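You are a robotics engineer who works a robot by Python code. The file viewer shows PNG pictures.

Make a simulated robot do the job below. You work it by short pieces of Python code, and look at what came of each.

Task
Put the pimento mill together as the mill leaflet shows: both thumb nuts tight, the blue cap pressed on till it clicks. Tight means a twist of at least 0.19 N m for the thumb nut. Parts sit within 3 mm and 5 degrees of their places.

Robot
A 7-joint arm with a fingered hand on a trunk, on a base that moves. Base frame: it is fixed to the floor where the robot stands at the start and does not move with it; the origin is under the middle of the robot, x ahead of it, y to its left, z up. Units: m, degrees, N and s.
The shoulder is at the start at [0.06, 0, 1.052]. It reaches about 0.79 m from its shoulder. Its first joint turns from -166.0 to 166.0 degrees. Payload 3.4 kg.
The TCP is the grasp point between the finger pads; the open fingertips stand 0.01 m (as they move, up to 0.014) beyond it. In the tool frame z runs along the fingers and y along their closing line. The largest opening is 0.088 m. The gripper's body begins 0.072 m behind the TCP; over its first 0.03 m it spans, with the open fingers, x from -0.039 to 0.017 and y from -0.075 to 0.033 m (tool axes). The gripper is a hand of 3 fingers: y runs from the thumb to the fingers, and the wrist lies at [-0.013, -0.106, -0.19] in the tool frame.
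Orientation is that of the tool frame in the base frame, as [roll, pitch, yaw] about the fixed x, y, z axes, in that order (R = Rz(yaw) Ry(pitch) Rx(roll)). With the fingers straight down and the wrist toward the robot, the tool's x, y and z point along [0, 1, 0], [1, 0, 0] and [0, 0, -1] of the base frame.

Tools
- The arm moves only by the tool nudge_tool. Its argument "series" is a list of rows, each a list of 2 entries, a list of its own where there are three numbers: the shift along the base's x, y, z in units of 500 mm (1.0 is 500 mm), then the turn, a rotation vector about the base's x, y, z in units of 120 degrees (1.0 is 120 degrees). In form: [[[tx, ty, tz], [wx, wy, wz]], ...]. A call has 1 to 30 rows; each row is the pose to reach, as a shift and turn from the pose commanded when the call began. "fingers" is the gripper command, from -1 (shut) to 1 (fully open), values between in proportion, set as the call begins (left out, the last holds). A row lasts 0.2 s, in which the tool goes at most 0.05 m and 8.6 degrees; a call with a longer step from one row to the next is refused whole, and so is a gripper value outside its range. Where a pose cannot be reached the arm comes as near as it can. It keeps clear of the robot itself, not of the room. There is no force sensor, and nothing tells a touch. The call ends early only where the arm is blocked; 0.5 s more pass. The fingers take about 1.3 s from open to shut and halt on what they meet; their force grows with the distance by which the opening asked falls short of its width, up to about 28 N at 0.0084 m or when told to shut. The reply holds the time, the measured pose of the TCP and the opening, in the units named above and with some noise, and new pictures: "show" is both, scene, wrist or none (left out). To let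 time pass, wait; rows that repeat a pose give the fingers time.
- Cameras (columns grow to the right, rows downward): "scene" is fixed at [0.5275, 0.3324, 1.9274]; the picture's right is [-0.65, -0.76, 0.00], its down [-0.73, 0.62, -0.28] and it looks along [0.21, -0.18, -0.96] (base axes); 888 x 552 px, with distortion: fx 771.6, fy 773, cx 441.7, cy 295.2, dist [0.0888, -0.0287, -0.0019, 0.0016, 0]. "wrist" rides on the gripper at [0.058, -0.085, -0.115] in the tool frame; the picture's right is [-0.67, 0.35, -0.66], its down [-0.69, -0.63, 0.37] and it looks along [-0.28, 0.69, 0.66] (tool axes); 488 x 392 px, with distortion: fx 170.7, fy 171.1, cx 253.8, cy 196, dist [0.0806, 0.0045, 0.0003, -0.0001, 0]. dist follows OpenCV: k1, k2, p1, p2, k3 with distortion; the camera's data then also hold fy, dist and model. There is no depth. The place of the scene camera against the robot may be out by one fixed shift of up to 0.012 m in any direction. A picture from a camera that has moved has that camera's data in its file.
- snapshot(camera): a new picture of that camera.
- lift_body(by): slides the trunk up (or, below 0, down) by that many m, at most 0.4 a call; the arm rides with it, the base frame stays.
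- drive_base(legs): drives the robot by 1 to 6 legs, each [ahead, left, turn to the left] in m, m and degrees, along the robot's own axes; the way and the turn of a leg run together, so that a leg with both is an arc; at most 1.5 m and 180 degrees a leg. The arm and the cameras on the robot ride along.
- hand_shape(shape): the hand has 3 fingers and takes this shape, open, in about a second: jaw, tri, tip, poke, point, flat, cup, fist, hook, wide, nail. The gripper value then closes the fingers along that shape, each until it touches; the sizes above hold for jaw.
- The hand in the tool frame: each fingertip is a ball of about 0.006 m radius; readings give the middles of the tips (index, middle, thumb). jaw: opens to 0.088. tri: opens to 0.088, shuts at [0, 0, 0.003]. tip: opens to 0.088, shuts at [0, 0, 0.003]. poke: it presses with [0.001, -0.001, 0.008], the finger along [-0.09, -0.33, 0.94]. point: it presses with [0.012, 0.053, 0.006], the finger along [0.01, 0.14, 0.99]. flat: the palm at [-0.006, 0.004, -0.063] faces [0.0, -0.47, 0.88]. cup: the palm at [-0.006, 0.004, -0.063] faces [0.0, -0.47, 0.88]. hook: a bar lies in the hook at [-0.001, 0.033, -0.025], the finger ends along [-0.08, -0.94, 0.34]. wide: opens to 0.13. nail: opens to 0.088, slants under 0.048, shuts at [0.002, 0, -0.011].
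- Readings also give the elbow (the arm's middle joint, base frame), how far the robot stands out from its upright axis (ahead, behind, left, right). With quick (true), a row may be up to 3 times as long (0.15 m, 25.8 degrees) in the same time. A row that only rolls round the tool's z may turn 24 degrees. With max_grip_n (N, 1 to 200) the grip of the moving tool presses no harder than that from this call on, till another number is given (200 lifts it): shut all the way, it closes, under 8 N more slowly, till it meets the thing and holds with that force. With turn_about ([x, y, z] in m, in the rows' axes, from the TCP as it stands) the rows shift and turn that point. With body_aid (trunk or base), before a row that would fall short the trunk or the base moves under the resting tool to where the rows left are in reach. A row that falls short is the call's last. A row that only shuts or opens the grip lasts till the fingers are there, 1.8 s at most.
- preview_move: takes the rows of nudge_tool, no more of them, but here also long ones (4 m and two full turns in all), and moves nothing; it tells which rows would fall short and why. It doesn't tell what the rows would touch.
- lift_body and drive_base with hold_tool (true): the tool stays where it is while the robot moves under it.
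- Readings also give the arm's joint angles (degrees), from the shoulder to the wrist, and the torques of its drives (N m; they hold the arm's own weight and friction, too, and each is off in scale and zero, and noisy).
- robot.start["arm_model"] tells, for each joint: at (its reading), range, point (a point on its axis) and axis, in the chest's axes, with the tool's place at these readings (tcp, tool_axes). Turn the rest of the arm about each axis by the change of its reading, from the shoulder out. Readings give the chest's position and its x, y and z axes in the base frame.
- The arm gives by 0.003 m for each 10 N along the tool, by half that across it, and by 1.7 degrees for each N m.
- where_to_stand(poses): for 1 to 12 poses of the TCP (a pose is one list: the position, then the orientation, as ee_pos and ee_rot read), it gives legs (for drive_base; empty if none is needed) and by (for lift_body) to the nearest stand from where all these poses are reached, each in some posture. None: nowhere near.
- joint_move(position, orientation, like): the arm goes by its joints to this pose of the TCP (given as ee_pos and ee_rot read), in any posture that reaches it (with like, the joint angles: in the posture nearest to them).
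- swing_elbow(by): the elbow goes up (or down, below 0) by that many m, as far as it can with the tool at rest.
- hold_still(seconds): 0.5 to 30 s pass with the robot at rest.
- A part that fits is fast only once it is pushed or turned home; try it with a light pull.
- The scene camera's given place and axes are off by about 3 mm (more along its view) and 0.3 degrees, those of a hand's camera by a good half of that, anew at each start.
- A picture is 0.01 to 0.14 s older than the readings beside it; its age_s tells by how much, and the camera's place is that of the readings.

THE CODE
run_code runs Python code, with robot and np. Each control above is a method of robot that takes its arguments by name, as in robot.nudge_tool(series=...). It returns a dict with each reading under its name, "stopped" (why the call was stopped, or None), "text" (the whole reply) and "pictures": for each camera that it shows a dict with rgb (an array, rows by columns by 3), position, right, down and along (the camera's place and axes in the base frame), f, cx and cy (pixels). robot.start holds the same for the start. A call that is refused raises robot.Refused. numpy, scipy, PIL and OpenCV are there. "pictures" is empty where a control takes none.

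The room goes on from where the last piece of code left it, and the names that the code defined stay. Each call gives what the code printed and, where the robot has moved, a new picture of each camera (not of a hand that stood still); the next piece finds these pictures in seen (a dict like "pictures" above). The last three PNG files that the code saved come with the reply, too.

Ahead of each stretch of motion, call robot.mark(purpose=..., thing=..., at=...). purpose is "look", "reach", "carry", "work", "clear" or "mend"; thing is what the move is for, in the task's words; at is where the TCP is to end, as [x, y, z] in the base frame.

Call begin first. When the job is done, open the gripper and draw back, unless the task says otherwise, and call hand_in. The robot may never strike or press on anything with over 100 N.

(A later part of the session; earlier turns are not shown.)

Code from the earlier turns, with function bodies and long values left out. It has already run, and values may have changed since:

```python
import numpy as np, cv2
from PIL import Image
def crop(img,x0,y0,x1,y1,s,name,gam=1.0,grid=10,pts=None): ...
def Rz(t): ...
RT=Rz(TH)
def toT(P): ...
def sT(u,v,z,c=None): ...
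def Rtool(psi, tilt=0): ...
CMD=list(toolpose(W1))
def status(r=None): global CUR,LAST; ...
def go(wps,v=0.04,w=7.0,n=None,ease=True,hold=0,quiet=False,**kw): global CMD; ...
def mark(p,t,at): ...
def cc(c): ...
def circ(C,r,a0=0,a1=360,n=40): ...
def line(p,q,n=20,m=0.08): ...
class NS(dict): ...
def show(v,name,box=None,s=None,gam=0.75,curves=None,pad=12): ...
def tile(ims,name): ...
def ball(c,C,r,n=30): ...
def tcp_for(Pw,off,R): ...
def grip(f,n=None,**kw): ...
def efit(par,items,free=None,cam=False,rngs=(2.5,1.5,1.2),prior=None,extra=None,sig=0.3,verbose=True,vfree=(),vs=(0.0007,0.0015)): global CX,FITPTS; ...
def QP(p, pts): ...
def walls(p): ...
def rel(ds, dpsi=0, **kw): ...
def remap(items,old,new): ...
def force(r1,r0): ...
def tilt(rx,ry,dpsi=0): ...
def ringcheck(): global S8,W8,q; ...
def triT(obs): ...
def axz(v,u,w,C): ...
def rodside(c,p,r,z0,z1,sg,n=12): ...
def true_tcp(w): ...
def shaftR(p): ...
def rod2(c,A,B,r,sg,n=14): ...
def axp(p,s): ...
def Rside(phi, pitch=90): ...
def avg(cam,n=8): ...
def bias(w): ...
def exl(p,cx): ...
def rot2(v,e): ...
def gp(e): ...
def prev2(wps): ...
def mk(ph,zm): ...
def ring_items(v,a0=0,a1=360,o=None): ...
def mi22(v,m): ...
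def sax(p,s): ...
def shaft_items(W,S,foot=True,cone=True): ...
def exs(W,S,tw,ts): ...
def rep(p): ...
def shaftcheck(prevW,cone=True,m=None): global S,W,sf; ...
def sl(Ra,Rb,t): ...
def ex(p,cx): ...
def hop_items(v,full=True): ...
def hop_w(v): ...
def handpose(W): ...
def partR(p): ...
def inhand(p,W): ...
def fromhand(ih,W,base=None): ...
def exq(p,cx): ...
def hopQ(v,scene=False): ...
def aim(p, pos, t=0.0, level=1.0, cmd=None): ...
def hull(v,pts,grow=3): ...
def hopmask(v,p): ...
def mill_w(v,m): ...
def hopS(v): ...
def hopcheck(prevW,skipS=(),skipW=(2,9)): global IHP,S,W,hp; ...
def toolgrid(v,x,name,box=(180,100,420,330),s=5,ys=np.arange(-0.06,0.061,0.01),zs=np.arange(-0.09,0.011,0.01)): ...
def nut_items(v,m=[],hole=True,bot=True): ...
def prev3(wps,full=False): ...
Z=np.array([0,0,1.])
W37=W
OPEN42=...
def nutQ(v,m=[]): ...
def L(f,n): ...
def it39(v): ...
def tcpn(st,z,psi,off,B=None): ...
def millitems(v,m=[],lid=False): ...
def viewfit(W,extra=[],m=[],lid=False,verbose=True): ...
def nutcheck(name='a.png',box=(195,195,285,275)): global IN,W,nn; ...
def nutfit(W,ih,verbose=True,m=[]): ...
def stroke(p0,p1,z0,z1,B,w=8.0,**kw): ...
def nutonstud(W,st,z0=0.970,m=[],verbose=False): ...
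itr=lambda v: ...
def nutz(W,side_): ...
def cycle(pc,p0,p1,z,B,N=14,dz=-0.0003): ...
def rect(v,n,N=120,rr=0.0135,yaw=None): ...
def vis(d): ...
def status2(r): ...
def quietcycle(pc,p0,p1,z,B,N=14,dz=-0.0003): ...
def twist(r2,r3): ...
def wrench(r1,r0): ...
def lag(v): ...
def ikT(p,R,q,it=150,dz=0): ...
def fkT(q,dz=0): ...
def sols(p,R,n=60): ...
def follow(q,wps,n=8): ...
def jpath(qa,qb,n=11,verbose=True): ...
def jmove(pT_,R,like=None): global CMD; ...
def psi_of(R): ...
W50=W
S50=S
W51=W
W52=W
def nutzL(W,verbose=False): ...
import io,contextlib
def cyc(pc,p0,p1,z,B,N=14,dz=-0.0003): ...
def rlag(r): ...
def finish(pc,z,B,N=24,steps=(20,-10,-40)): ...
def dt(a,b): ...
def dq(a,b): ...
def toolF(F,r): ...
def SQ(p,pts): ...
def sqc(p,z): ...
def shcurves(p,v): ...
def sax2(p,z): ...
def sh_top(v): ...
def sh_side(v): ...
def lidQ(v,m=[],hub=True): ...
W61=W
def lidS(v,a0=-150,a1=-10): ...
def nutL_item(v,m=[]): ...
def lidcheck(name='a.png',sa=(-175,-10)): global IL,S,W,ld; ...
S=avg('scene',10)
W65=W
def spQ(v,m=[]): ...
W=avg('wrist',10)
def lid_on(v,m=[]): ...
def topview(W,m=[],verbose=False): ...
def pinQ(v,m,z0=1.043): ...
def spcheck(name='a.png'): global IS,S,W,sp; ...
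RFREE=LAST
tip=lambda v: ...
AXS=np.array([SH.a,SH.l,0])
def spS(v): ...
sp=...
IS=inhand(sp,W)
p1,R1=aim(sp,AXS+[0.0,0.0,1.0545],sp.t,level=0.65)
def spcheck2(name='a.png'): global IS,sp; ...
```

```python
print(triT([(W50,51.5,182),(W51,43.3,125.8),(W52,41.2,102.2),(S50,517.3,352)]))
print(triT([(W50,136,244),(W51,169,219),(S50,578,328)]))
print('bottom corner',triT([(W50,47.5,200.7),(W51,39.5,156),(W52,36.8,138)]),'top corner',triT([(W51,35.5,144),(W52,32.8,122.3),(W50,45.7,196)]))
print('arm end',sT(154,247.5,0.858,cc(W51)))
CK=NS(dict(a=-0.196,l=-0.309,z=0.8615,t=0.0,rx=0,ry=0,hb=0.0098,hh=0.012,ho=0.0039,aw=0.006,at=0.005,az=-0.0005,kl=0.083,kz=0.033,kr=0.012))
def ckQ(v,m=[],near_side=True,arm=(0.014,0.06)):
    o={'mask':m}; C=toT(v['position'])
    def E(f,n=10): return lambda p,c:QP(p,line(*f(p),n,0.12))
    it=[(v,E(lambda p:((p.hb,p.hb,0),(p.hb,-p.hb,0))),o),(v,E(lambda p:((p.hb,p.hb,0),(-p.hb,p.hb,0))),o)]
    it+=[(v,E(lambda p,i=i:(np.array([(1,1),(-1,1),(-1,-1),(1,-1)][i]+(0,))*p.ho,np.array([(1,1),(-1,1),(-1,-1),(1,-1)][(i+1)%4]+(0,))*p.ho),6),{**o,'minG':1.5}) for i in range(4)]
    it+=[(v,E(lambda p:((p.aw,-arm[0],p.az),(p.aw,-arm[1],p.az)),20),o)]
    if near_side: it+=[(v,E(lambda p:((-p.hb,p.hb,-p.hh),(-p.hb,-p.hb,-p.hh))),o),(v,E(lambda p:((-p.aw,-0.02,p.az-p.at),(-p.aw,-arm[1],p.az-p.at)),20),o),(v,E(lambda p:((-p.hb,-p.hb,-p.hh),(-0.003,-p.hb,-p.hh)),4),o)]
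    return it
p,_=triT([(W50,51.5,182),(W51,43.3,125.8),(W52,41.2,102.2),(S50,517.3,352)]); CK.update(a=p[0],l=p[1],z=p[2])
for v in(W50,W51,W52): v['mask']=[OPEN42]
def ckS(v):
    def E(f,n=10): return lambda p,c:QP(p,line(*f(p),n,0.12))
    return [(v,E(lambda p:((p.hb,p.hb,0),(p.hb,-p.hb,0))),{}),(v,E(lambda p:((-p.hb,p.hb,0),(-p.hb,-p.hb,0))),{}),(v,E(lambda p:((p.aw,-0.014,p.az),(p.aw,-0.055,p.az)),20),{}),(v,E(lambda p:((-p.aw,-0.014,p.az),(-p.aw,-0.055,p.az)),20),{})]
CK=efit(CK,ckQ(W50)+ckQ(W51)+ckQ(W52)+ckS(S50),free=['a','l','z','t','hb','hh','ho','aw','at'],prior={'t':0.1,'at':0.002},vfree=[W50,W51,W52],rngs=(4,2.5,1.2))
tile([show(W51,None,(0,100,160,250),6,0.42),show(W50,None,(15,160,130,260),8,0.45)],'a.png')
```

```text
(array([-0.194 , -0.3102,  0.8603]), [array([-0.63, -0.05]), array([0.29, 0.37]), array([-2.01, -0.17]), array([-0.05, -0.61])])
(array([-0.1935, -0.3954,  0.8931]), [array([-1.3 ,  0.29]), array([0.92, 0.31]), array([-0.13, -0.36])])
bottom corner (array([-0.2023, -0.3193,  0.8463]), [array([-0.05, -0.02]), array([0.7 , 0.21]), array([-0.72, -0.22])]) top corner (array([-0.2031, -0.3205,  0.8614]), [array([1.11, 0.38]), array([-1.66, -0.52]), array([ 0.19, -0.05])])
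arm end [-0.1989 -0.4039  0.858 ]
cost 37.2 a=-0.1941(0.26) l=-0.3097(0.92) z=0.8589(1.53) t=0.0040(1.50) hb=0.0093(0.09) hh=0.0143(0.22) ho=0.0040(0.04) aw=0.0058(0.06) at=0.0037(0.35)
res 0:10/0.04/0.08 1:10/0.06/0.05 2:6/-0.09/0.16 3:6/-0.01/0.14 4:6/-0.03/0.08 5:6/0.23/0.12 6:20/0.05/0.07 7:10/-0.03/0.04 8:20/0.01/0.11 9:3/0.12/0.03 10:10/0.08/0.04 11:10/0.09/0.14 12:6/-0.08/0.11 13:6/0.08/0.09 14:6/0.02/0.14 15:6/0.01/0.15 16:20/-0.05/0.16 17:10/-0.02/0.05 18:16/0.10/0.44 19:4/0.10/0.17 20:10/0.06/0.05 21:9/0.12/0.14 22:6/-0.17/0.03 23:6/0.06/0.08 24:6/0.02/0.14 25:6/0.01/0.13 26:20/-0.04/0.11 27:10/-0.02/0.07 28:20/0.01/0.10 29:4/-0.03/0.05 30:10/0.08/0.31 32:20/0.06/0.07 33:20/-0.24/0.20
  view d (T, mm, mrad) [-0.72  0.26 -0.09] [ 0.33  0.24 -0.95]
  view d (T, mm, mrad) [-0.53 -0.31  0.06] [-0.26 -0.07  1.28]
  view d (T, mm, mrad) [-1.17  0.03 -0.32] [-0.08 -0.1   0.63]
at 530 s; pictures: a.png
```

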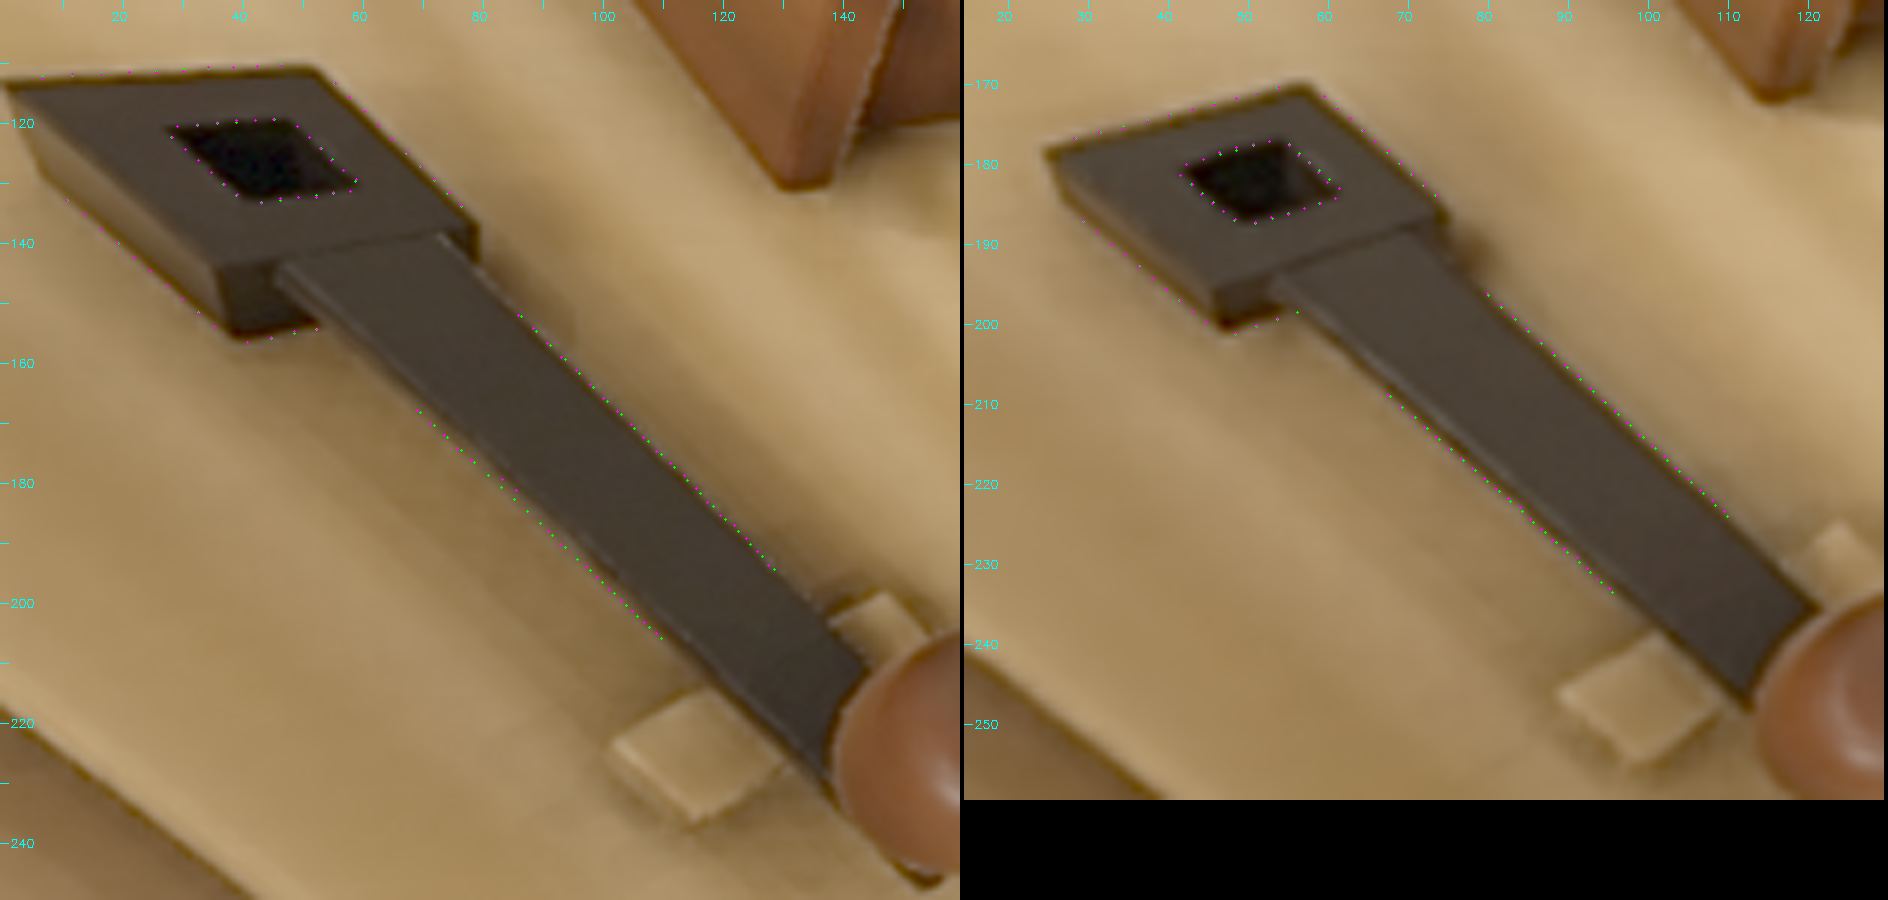

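```python
def ontool(v,u,w,x):
    t,R=handpose(v); C=toT(cc(v)['position']); d=sT(u,w,0.5,cc(v))-C; o=R.T@(C-t); d=R.T@d; return o+d*(x-o[0])/d[0]
def fingdraw(v,js,r=0.007):
    t,R=handpose(v); return [ball(cc(v),t+R@np.array(j),r,24) for j in js]
a=show(W65,None,(235,160,320,230),12,0.55,curves=fingdraw(W65,[(0.005,0.024,0.003)],0.006)+fingdraw(W65,[(0.005,0.031,-0.009),(0.005,0.040,-0.027),(0.005,0.03,-0.062)]))
for px in((249,206.5),(256,198.5),(272.5,184),(300,176)): print(np.round(ontool(W65,*px,0.005),4))
Image.fromarray(a).save('a.png')
tile([crop(W50,10,25,205,180,6,None,0.55),crop(S50,415,240,520,350,7,None,0.65)],'b.png')
crop(W37,150,55,290,195,8,'c.png',0.55)
```

```text
[0.005  0.0225 0.0003]
[ 0.005   0.0315 -0.0054]
[ 0.005   0.0434 -0.0233]
[ 0.005   0.0297 -0.0575]
at 530 s; pictures: a.png, b.png, c.png
```

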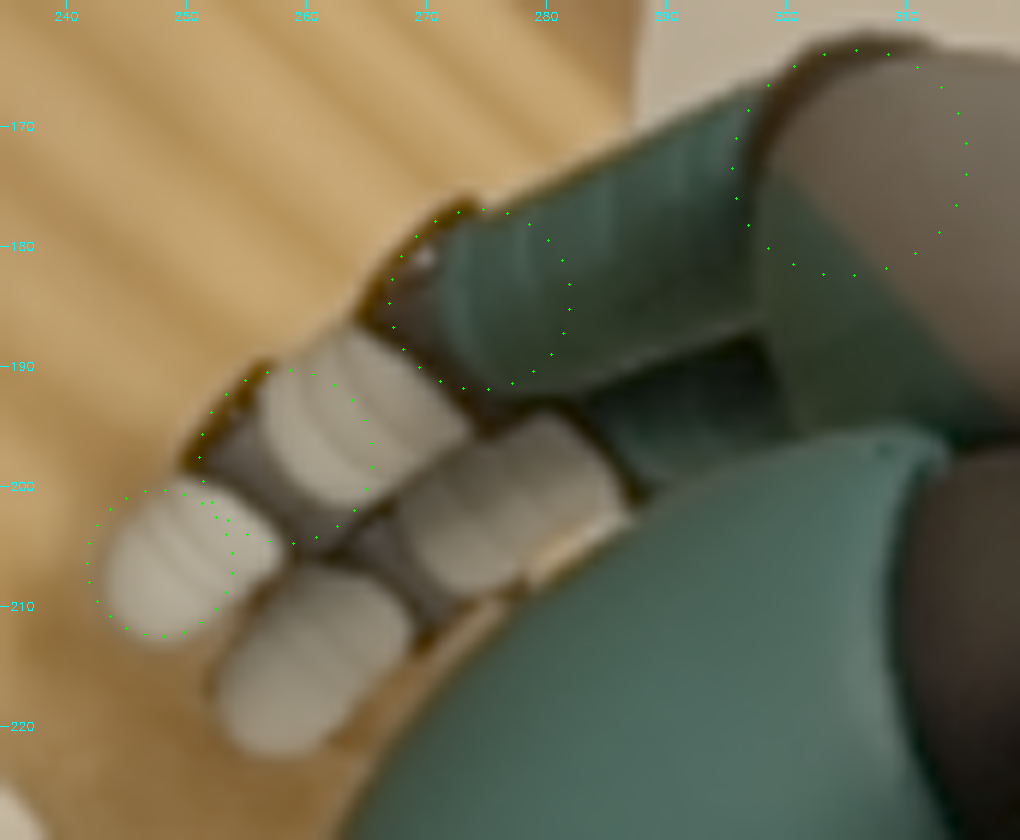

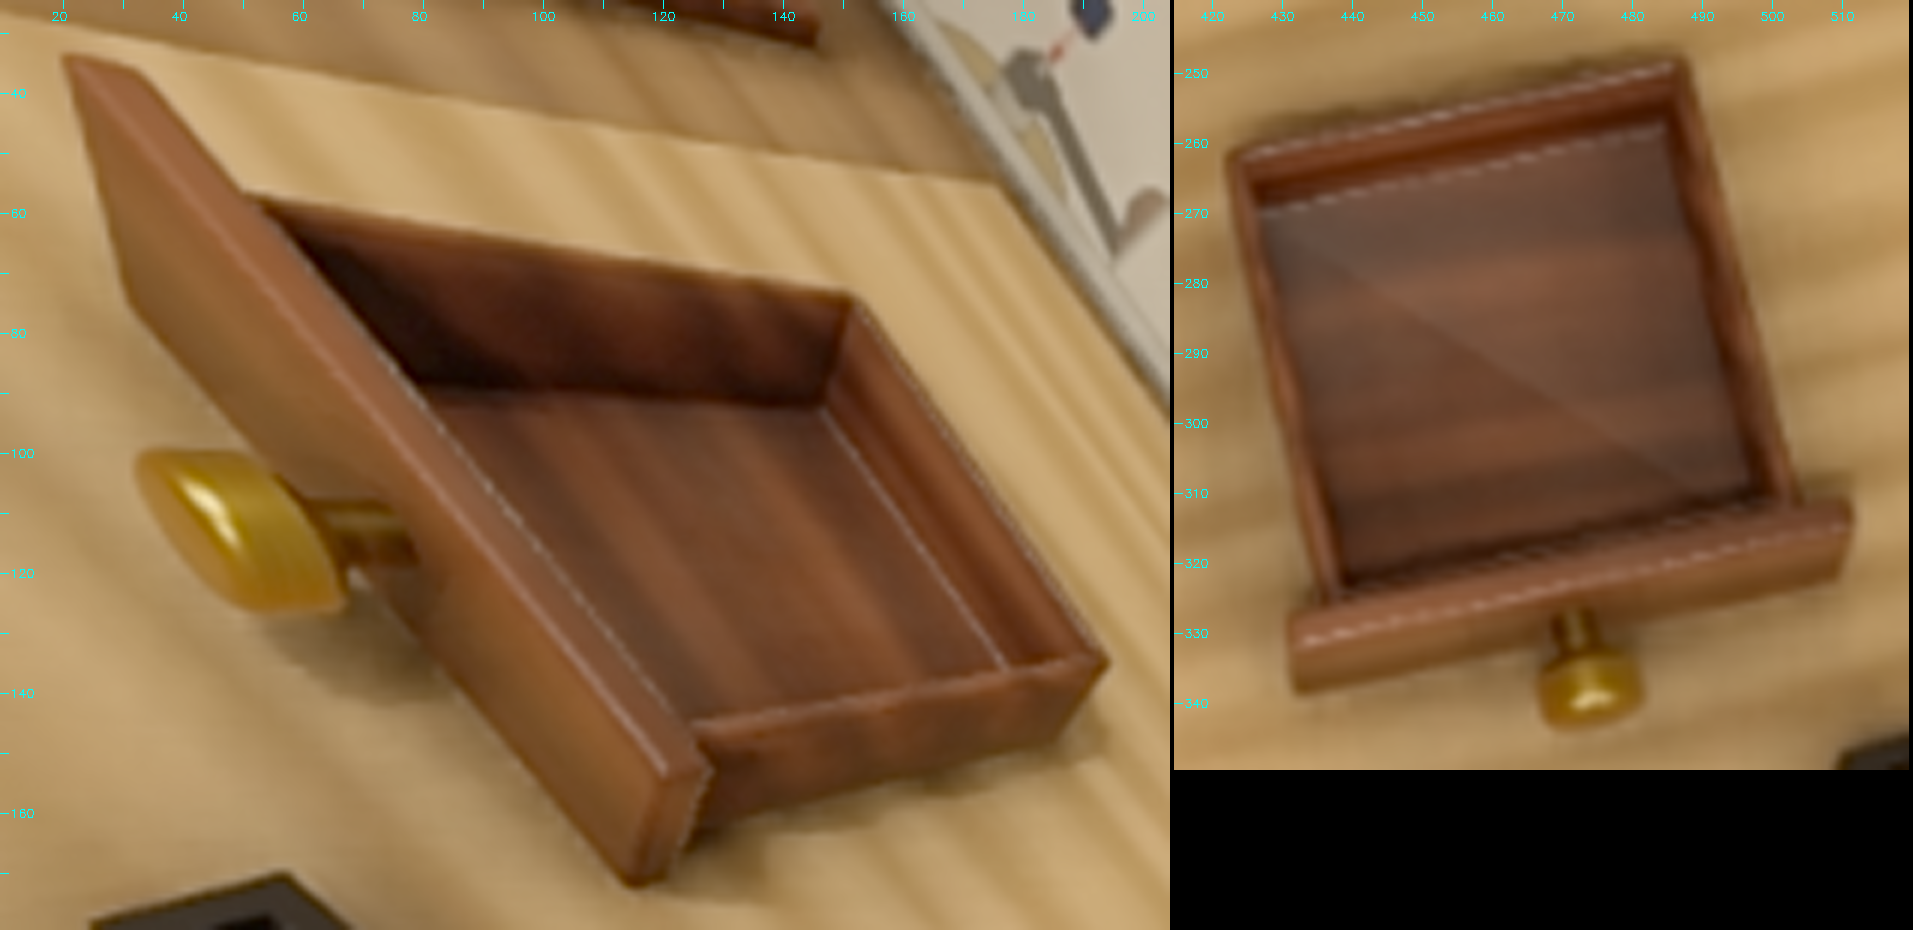

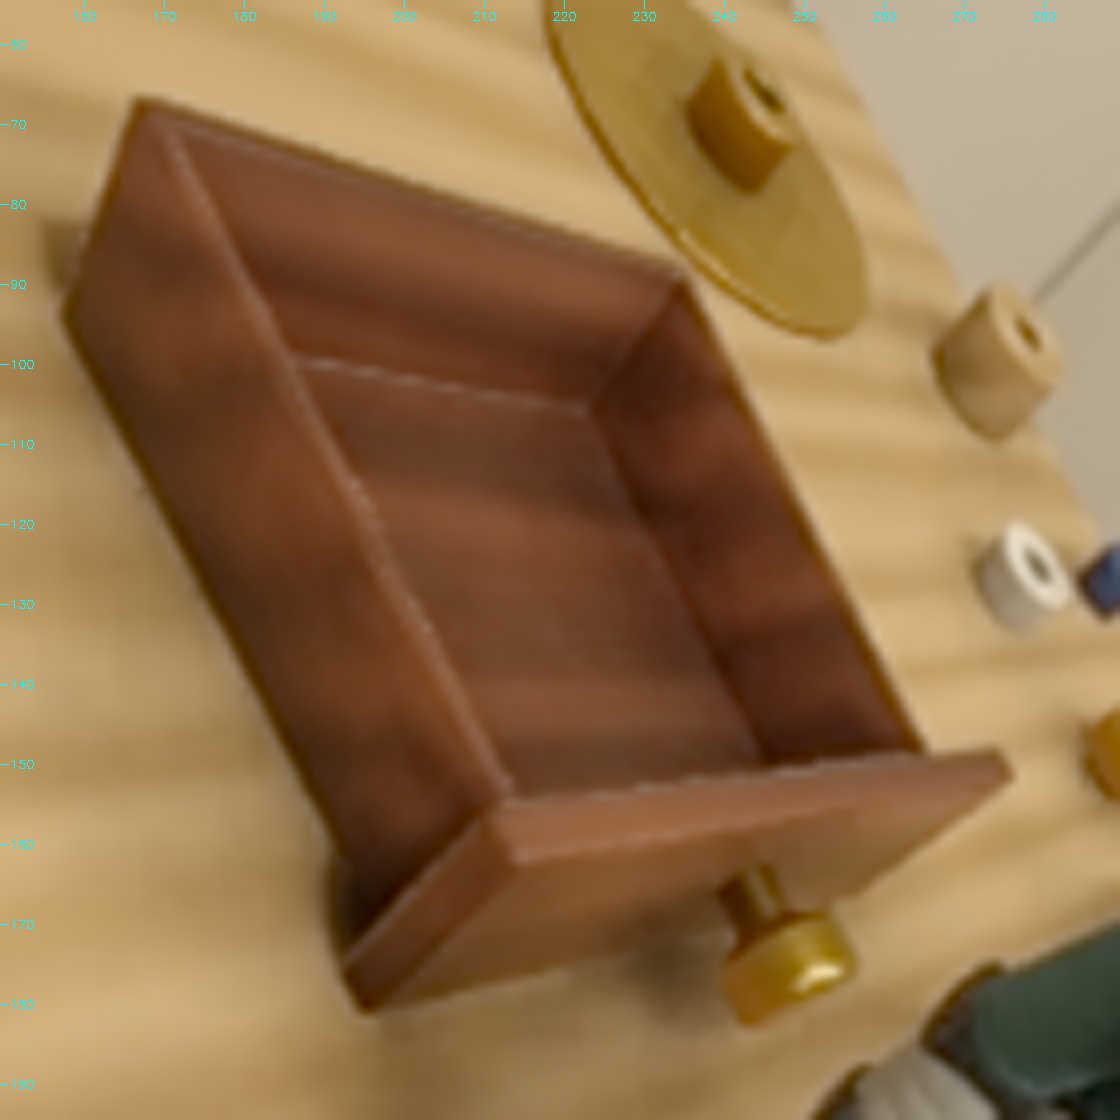

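```python
for nm,ob in dict(FRtop=[(W50,120.5,154),(W37,276,151.3),(S50,511.5,314)],FLtop=[(W50,20.5,34),(W37,214,162.3),(S50,431.3,331.5)],FLbot=[(W50,31.5,74.5),(W37,195.5,181.2),(S50,432,338.7)],BLtop=[(W50,151.5,73.3),(W37,166.5,66.5),(S50,422,260.5)],BRtop=[(W50,194.5,135),(W37,235,88),(S50,487.5,247.5)],knob=[(W50,43,113),(W37,248,178.5),(S50,474.5,341)]).items():
    p,e=triT(ob); print(nm,np.round(p,4),np.round(np.abs(e).max(),1))
```

```text
FRtop [-0.1476 -0.3154  0.8895] 0.8
FLtop [-0.1372 -0.2015  0.889 ] 1.0
FLbot [-0.1378 -0.2016  0.8485] 1.1
BLtop [-0.0322 -0.2204  0.8813] 0.9
BRtop [-0.0419 -0.3162  0.8818] 0.6
knob [-0.1633 -0.2556  0.8696] 0.8
at 530 s; pictures: none, as the robot has not moved
```

```python
CK.update(z=0.8612,hh=0.0132,hb=0.009)
CK=efit(CK,ckQ(W50)+ckQ(W51)+ckQ(W52)+ckS(S50),free=['a','l','t','hb','hh','ho','aw','at'],prior={'t':0.1,'at':0.002},vfree=[W50,W51,W52],rngs=(2,1.2),verbose=False); print({k:round(float(v),4) for k,v in CK.items()})
Rk=Rtool(np.degrees(CK.t),6)
gk=tcp_for([CK.a,CK.l,0.8555],[-0.002,0.001,0.0027],Rk); print(gk)
c=toT(CMD[0])
wp=[(c+0.025*Z,CMD[1]),(c+[-0.003,-0.004,0.048],CMD[1]),([-0.05,-0.07,1.075],Rtool(-15,1)),([-0.17,-0.27,0.97],Rtool(-3,5)),(gk+0.04*Z,Rk)]
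Rk2=Rtool(6,6)
print(prev3(wp+[(gk,Rk),(gk+0.06*Z,Rk),([-0.12,-0.2,1.03],Rk),([-0.02,-0.03,1.085],Rk2),(AXS+1.04*Z,Rk2)])); print(prev2(wp+[(gk,Rk)]))
```

```text
{'a': -0.1944, 'l': -0.3102, 'z': 0.8612, 't': 0.0033, 'rx': 0.0, 'ry': 0.0, 'hb': 0.0093, 'hh': 0.0138, 'ho': 0.0039, 'aw': 0.0058, 'at': 0.0033, 'az': -0.0005, 'kl': 0.083, 'kz': 0.033, 'kr': 0.012}
[-0.1957 -0.3082  0.8581]
would fall short: row 4, 5, 6, 7, 8 (row 4: joint 4 at its end (1 is at the shoulder); short by 0.029 m and 1.0 degrees; another posture of the arm reaches the last pose; with body_aid the robot looks for a place from which the rows are in reach)
(15, 'would fall short: row 11, 12, 13, 14, 15 (row 11: joint 4 at its end (1 is at the shoulder); short by 0.025 m and 1.0 degrees; the last pose is in reach with the trunk moved by -0.15 m; with body_aid ')
at 530 s; pictures: scene, wrist
```

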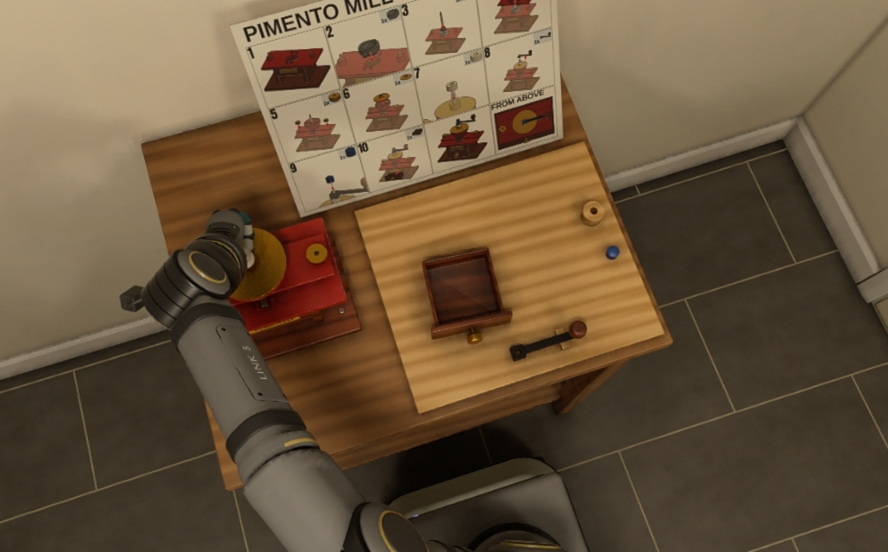

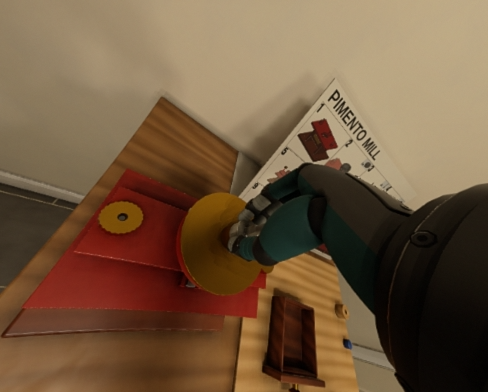

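```python
c=toT(CMD[0])
mark('clear','white spacer',c+0.05*Z)
grip(-0.25)
go([(c+0.025*Z,CMD[1]),(c+[-0.002,-0.002,0.05],CMD[1])],v=0.03)
W=avg('wrist',10); S=avg('scene',8); W70=W; S70=S
b0=np.array(LAST['robot x, y, heading']); print(b0)
mark('reach','crank',gk)
r=robot.drive_base(legs=[[-0.06,0,0]]); b1=np.array(r['robot x, y, heading']); print(b1,r['stopped'])
dR=Rz(np.radians(b1[2]-b0[2])); CMD=[np.r_[b1[:2],0]+dR@(CMD[0]-np.r_[b0[:2],0]),dR@CMD[1]]
status(r)
wp=[([-0.10,-0.07,1.07],Rtool(-15,1)),([-0.18,-0.27,0.97],Rtool(-3,5)),(gk+0.04*Z,Rk)]
print(prev3(wp+[(gk,Rk),(gk+0.06*Z,Rk),([-0.12,-0.2,1.03],Rk),([-0.02,-0.03,1.085],Rk2),(AXS+1.04*Z,Rk2)])); print(prev2(wp+[(gk,Rk)]))
crop(W70,170,195,280,285,10,'a.png',0.7)
```

```text
t 531.7 stop None T [-0.0037  0.0042  1.0274] psi -20.00 zax [-0.0201 -0.0012 -0.9998] err(mm) [ 1.8  -0.29 -0.95] open 0.0334
   q [-68.9, 31.1, -50.8, 85.0, -3.3, 48.7, 49.1] tau [-0.13, -9.11, -2.31, -5.37, -0.18, -0.26, 0.03] tips [[0.0054, 0.0228, 0.0044], [-0.0088, 0.0224, 0.0029], [-0.0003, -0.0233, 0.0018]] trunk [-0.529, 0.061]
t 532.8 stop None T [-0.007   0.0005  1.0779] psi -19.99 zax [-0.0206 -0.0023 -0.9998] err(mm) [ 0.5  -2.04 -0.49] open 0.0338
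   q [-68.4, 28.0, -51.3, 79.1, -4.4, 56.3, 46.9] tau [-0.66, -9.3, -2.09, -5.34, -0.28, -0.21, 0.06] tips [[0.0054, 0.0228, 0.0044], [-0.0088, 0.0224, 0.0029], [-0.0003, -0.0233, 0.0018]] trunk [-0.529, 0.061]
[  0.3454   0.3424 -22.6   ]
[  0.2919   0.3624 -22.5   ] None
t 534.0 stop None T [-0.0672  0.0017  1.0779] psi -20.00 zax [-0.0202 -0.0022 -0.9998] err(mm) [-2.3   0.26 -0.47] open 0.0338
   q [-68.4, 28.0, -51.3, 79.1, -4.4, 56.3, 47.0] tau [-0.48, -8.83, -2.27, -5.32, -0.19, -0.31, 0.04] tips [[0.0054, 0.0228, 0.0044], [-0.0088, 0.0224, 0.0029], [-0.0003, -0.0233, 0.0018]] trunk [-0.529, 0.061]
every row is in reach
(13, 'every row is in reach')
at 534 s; pictures: scene, wrist, a.png
```

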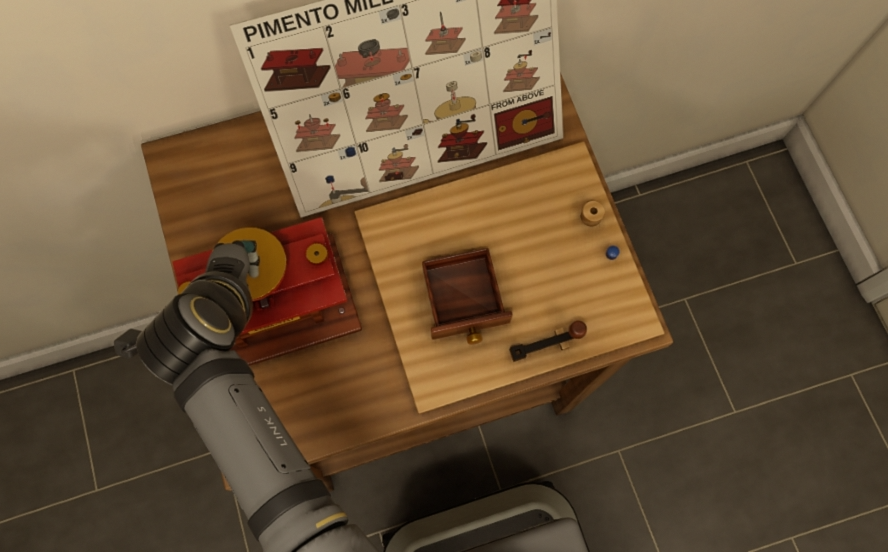

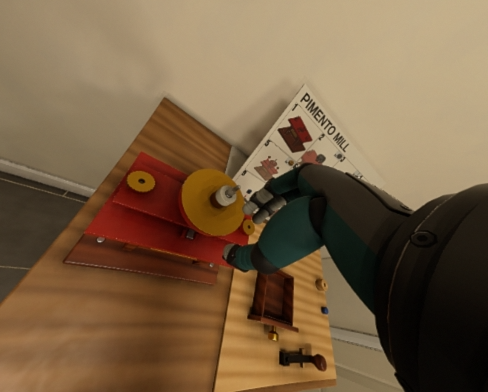

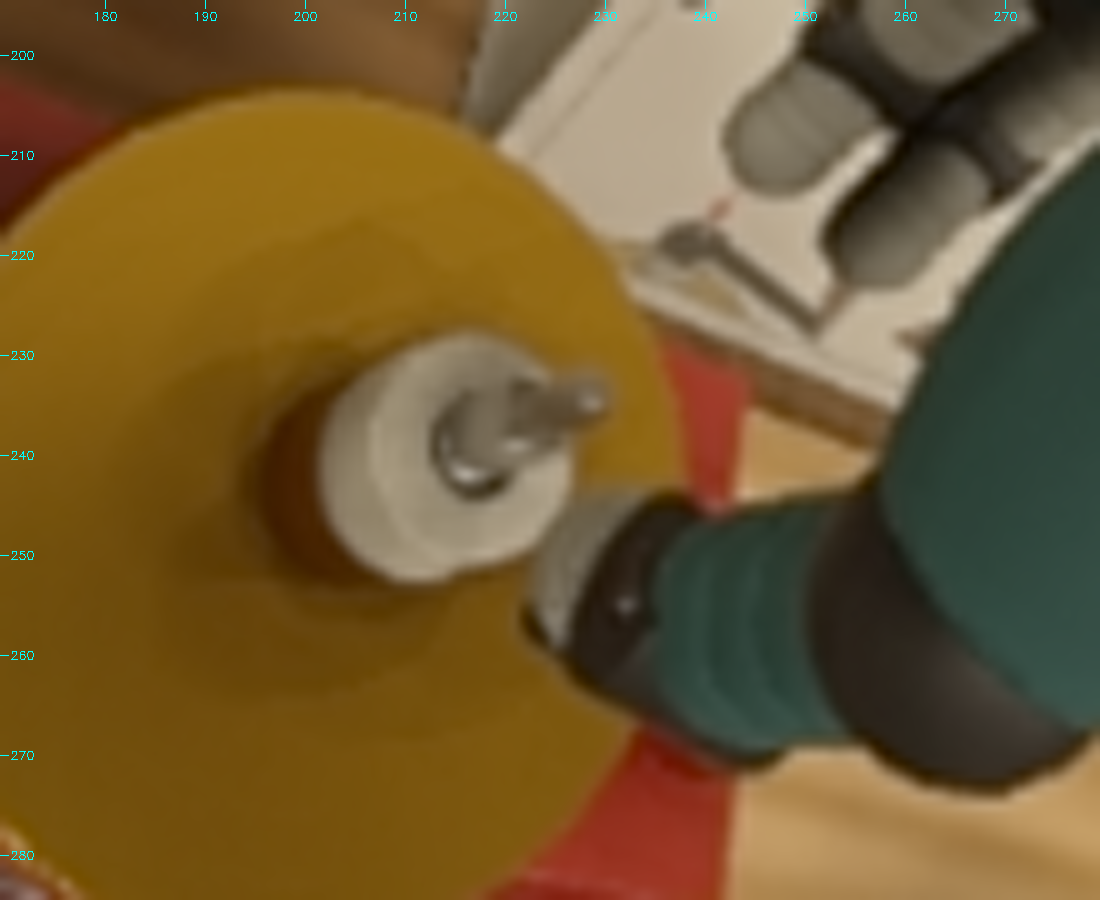

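```python
W71=avg('wrist',12); W71['mask']=[OPEN42+[1,-2]]; W71['d']=np.zeros(6); topview(W71,verbose=True); b=bias(W71); print(b*1e3)
CMD[0]=CMD[0]+RT@np.array([-0.003,0,0])   # re-zero my bookkeeping after the drive (no motion)
go(wp,v=0.045,fingers=-0.33)
W=avg('wrist',12); S=avg('scene',12); W72=W; S72=S; W['mask']=[OPEN42+[1,-3]]; W['d']=np.zeros(6)
crop(W,150,140,330,320,6,'a.png',0.5); crop(S,160,200,360,360,5,'b.png',0.8)
```

```text
cost 26.1 
res 0:14/0.07/0.10 1:30/-0.01/0.16 2:43/0.01/0.44 4:30/-0.35/0.11
  view d (T, mm, mrad) [ 0.72  0.6  -0.11] [ 0.32 -1.16  1.08]
[-1.5834  0.8619 -0.5884]
t 537.7 stop None T [-0.1949 -0.3067  0.8968] psi 0.11 zax [ 0.1013 -0.0074 -0.9948] err(mm) [ 0.81  1.5  -1.3 ] open 0.0291
   q [-67.7, -36.2, -92.0, 143.8, -109.9, 12.5, 68.3] tau [-0.02, 3.6, 3.68, -3.18, -0.05, -0.11, 0.09] tips [[0.0046, 0.0209, 0.0032], [-0.0101, 0.0205, 0.0041], [-0.001, -0.021, 0.0029]] trunk [-0.529, 0.061]
at 538 s; pictures: scene, wrist, a.png, b.png
```

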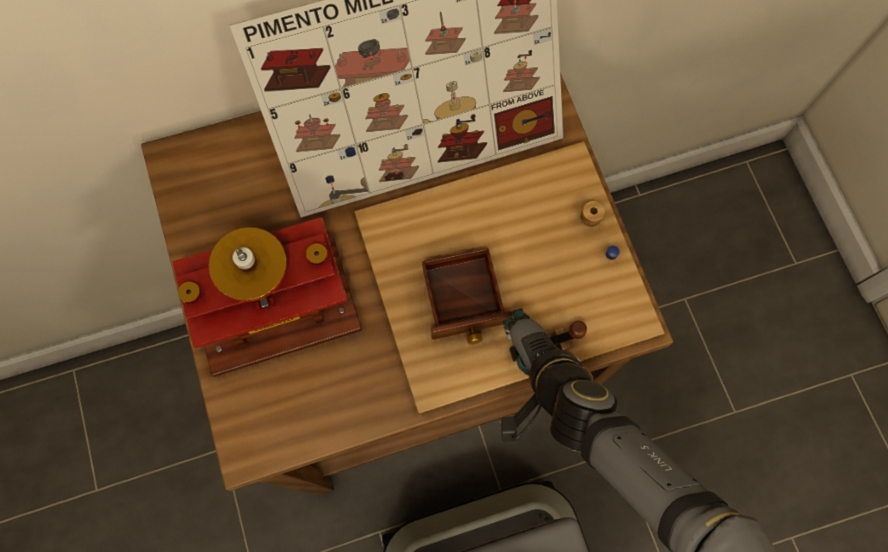

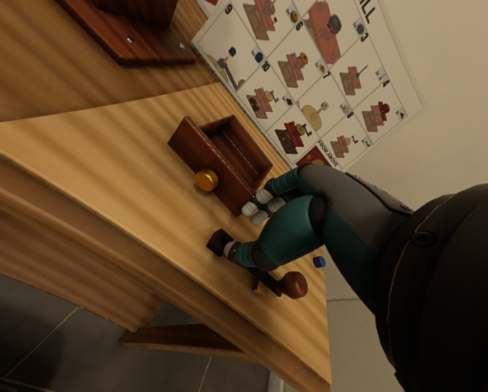

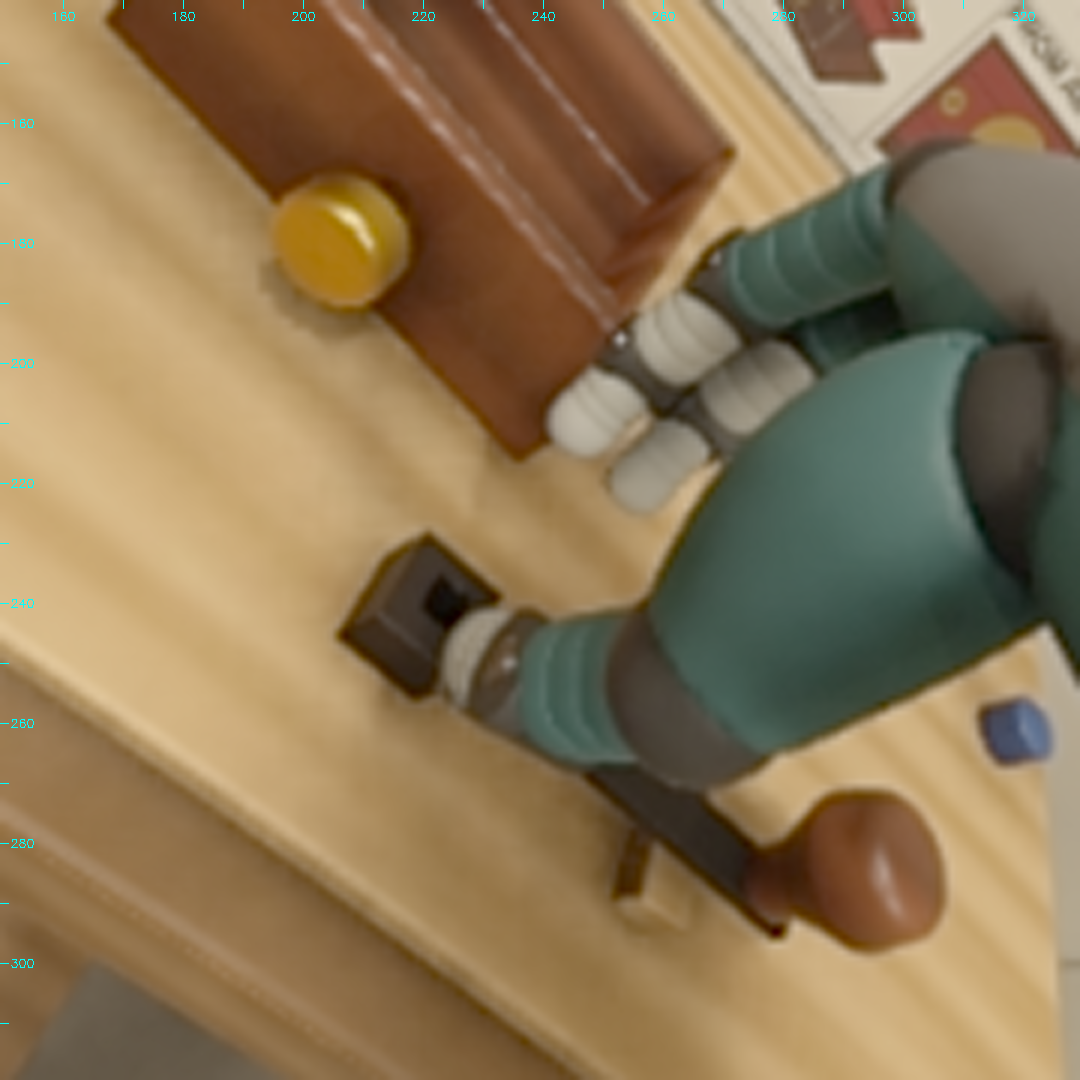

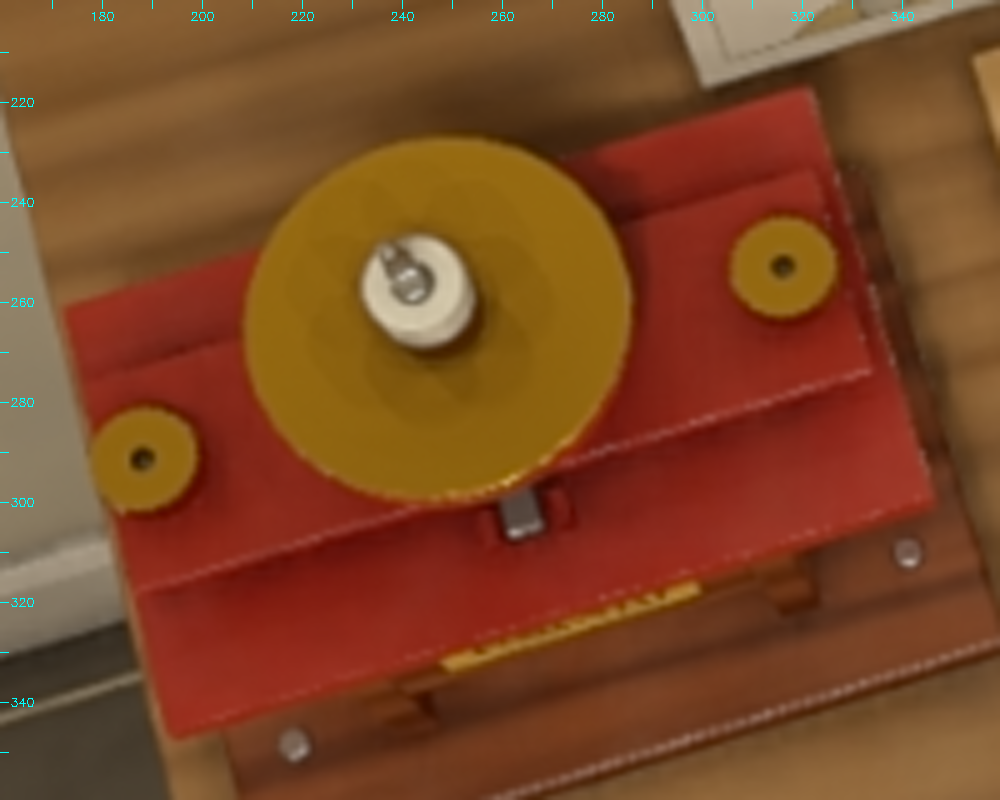

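```python
def knobsil(p,c,n=48,a0=0,a1=360):
    # outline of the barrel knob: support points of stacked circles
    zs=p.kz+p.kh*np.linspace(-1,1,9); rs=p.kr-p.kb*np.linspace(-1,1,9)**2-p.kt*np.linspace(-1,1,9)
    pts=QP(p,np.vstack([circ((0,-p.kl,z),r,0,360,73) for z,r in zip(zs,rs)]))
    C=toT(c['position']); o=QP(p,[[0,-p.kl,p.kz]])[0]; d=(o-C)/np.linalg.norm(o-C); u=np.cross(d,[0,0,1.]); u/=np.linalg.norm(u); w=np.cross(u,d)
    q=pts-C; xy=np.c_[q@u,q@w]/(q@d)[:,None]; t=np.radians(np.linspace(a0,a1,n)); sc=xy@np.array([np.cos(t),np.sin(t)])
    wt=np.exp((sc-sc.max(0))/0.00015); return (wt.T@pts)/wt.sum(0)[:,None]
def ckH(v,m=[],hole=True):
    o={'mask':m}
    def E(f,n=8): return lambda p,c:QP(p,line(*f(p),n,0.15))
    it=[(v,E(lambda p:((p.hb,p.hb,0),(p.hb,-p.hb,0))),o),(v,E(lambda p:((p.hb,p.hb,0),(p.hb,p.hb,-p.hh)),5),o),(v,E(lambda p:((p.hb,p.hb,-p.hh),(-p.hb,p.hb,-p.hh))),o),(v,E(lambda p:((-p.hb,p.hb,-p.hh),(-p.hb,-p.hb,-p.hh))),o),
        (v,E(lambda p:((p.aw,-0.045,p.az),(p.aw,-0.078,p.az)),12),o),(v,E(lambda p:((-p.aw,-0.03,p.az-p.at),(-p.aw,-0.057,p.az-p.at)),12),o),(v,E(lambda p:((-p.aw,-0.073,p.az-p.at),(-p.aw,-0.093,p.az-p.at)),8),o),
        (v,lambda p,c:knobsil(p,c,36,-50,230),{**o,'minG':3})]
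    if hole: it+=[(v,E(lambda p,i=i:(np.array([(1,1),(-1,1),(-1,-1),(1,-1)][i]+(0,))*p.ho,np.array([(1,1),(-1,1),(-1,-1),(1,-1)][(i+1)%4]+(0,))*p.ho),5),{**o,'minG':1.2,'w':.7}) for i in range(4)]
    return it
CK.update(kl=0.085,kz=0.0235,kh=0.009,kr=0.0115,kb=0.003,kt=0.0)
W['mask']=[np.array([[221,258],[222,246],[228,240],[238,239],[250,240],[256,238],[259,226],[250,226],[239,210],[243,198],[254,186],[270,172],[300,155],[488,150],[488,392],[380,392],[322,247],[280,268],[266,273],[245,270]],float)]
kn=lambda v:[(v,lambda p,c:knobsil(p,c,40,0,360),{'minG':3})]
CK=efit(CK,ckQ(W50)+ckQ(W51)+ckQ(W52)+ckS(S50)+ckH(W)+kn(W50)+kn(W51)+kn(S50),free=['a','l','z','t','hb','hh','ho','aw','at','kl','kz','kh','kr','kb','kt'],prior={'t':0.1,'at':0.002,'kh':0.003,'kb':0.002,'kt':0.002},vfree=[W50,W51,W52,W],rngs=(3,2,1.2))
print(bias(W)*1e3)
tile([show(W,None,(195,215,320,310),9,0.5),show(W51,None,(120,190,200,260),8,0.5)],'a.png')
```

```text
cost 90.6 a=-0.1943(0.15) l=-0.3113(0.26) z=0.8612(0.70) t=0.0031(1.19) hb=0.0092(0.05) hh=0.0139(0.15) ho=0.0039(0.03) aw=0.0058(0.04) at=0.0032(0.25) kl=0.0848(0.33) kz=0.0258(0.29) kh=0.0064(0.19) kr=0.0118(0.09) kb=0.0003(0.10) kt=0.0008(0.07)
res 0:10/0.11/0.09 1:10/0.04/0.05 2:6/-0.09/0.16 3:6/-0.03/0.13 4:6/-0.08/0.08 5:6/0.18/0.12 6:20/0.07/0.06 7:10/-0.10/0.04 8:20/0.02/0.12 9:3/-0.02/0.04 10:10/0.07/0.05 11:10/0.10/0.14 12:6/-0.11/0.11 13:6/0.10/0.09 14:6/0.06/0.14 15:6/-0.02/0.15 16:20/-0.03/0.15 17:10/-0.03/0.05 18:17/0.09/0.32 19:4/0.06/0.16 20:10/0.04/0.06 21:9/0.15/0.15 22:6/-0.19/0.03 23:6/0.09/0.08 24:6/0.06/0.12 25:6/-0.02/0.12 26:19/-0.05/0.09 27:9/0.01/0.06 28:20/-0.01/0.11 29:4/-0.06/0.05 30:10/0.15/0.11 31:1/-1.21/0.00 32:20/0.01/0.07 33:20/-0.28/0.20 34:8/-0.20/0.02 35:5/-0.06/0.08 36:8/-0.01/0.05 37:8/0.15/0.04 38:3/0.05/0.06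 39:6/-0.06/0.03 40:8/-0.00/0.04 41:36/0.04/0.21 42:5/-0.07/0.09 43:4/-0.03/0.05 45:5/0.17/0.15 46:39/-0.02/0.36 47:39/-0.02/0.38 48:39/0.07/0.29
  view d (T, mm, mrad) [-0.58 -0.53  0.13] [ 0.44  0.1  -0.98]
  view d (T, mm, mrad) [-0.   -0.51  0.37] [-1.32  0.86  2.04]
  view d (T, mm, mrad) [-0.68 -0.19  0.11] [0.08 0.09 0.97]
  view d (T, mm, mrad) [-0.53 -0.61 -0.42] [ 0.8  -0.01 -0.66]
[ 0.2785  0.8899 -1.7192]
at 538 s; pictures: a.png
```

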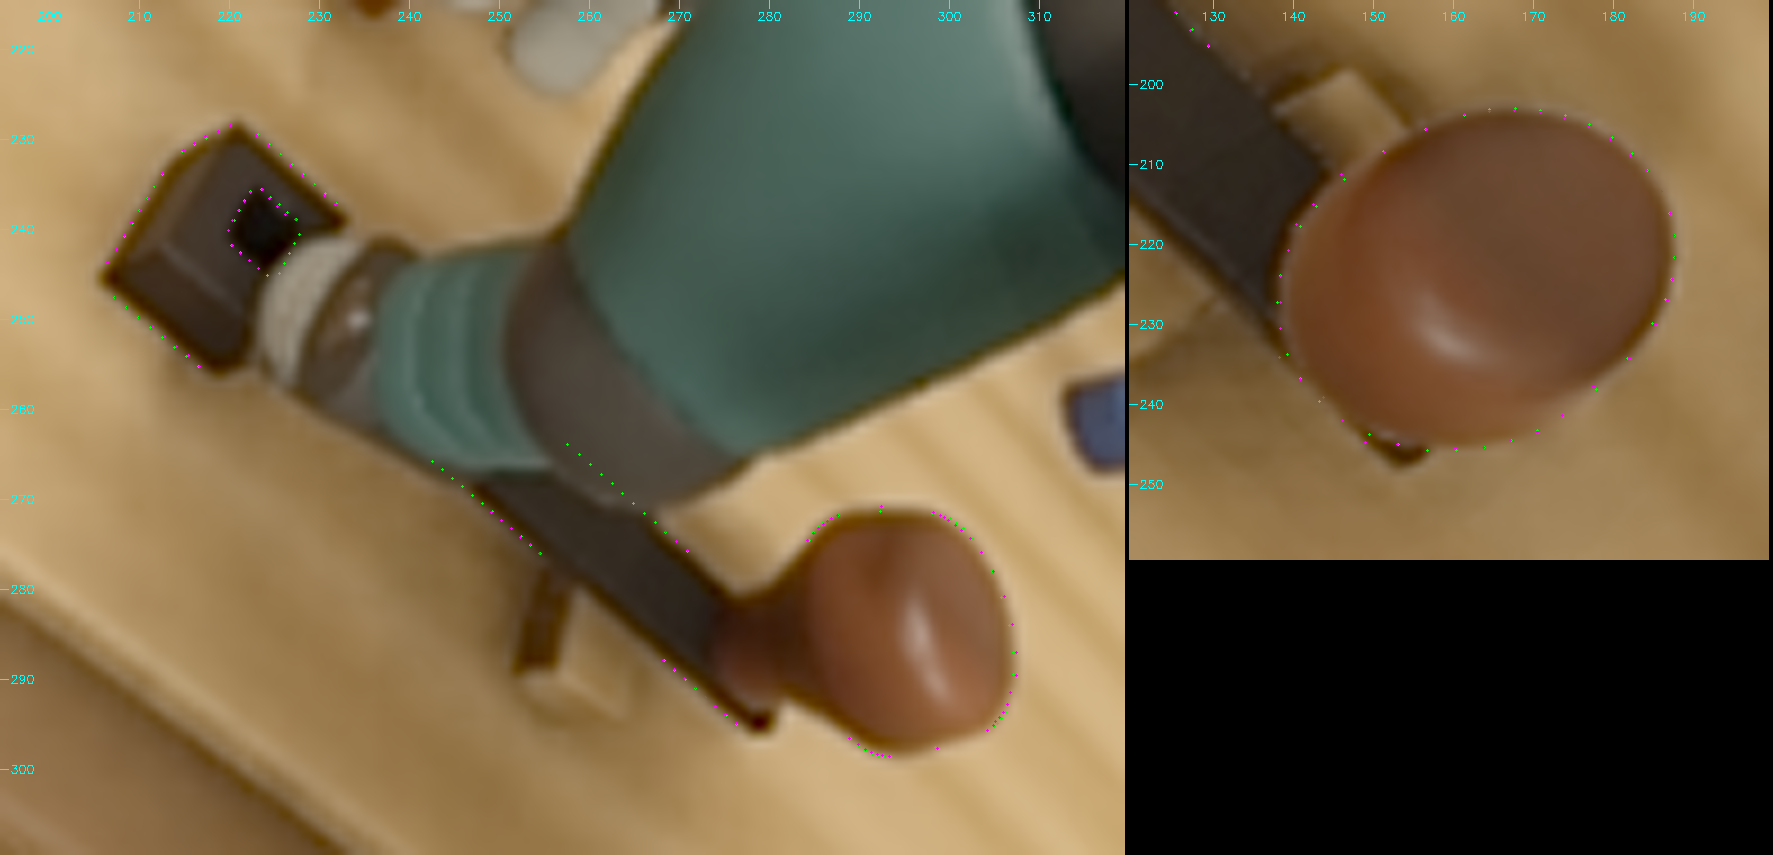

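```python
gk=tcp_for([CK.a,CK.l,0.8555],[-0.002,0.001,0.0027],Rk)-bias(W)*np.array([1,0.8,0.85])
go([(gk,Rk)],v=0.015)
W=avg('wrist',6); W73=W
t,R=handpose(W); print('hub in hand before closing',np.round(R.T@(np.array([CK.a,CK.l,CK.z])-t)*1e3,2))
crop(W,195,170,330,310,8,'a.png',0.5)
```

```text
t 538.7 stop None T [-0.1946 -0.3093  0.8594] psi 0.13 zax [ 0.0996 -0.0038 -0.995 ] err(mm) [ 1.29  0.74 -0.12] open 0.0291
   q [-74.5, -50.7, -101.5, 143.3, -125.4, 22.7, 72.2] tau [-0.9, 5.65, 3.81, -2.01, 0.0, 0.0, 0.0] tips [[0.0046, 0.0209, 0.0032], [-0.0101, 0.0205, 0.0041], [-0.001, -0.021, 0.0029]] trunk [-0.529, 0.061]
hub in hand before closing [-2.03  0.44 -1.74]
at 539 s; pictures: scene, wrist, a.png
```

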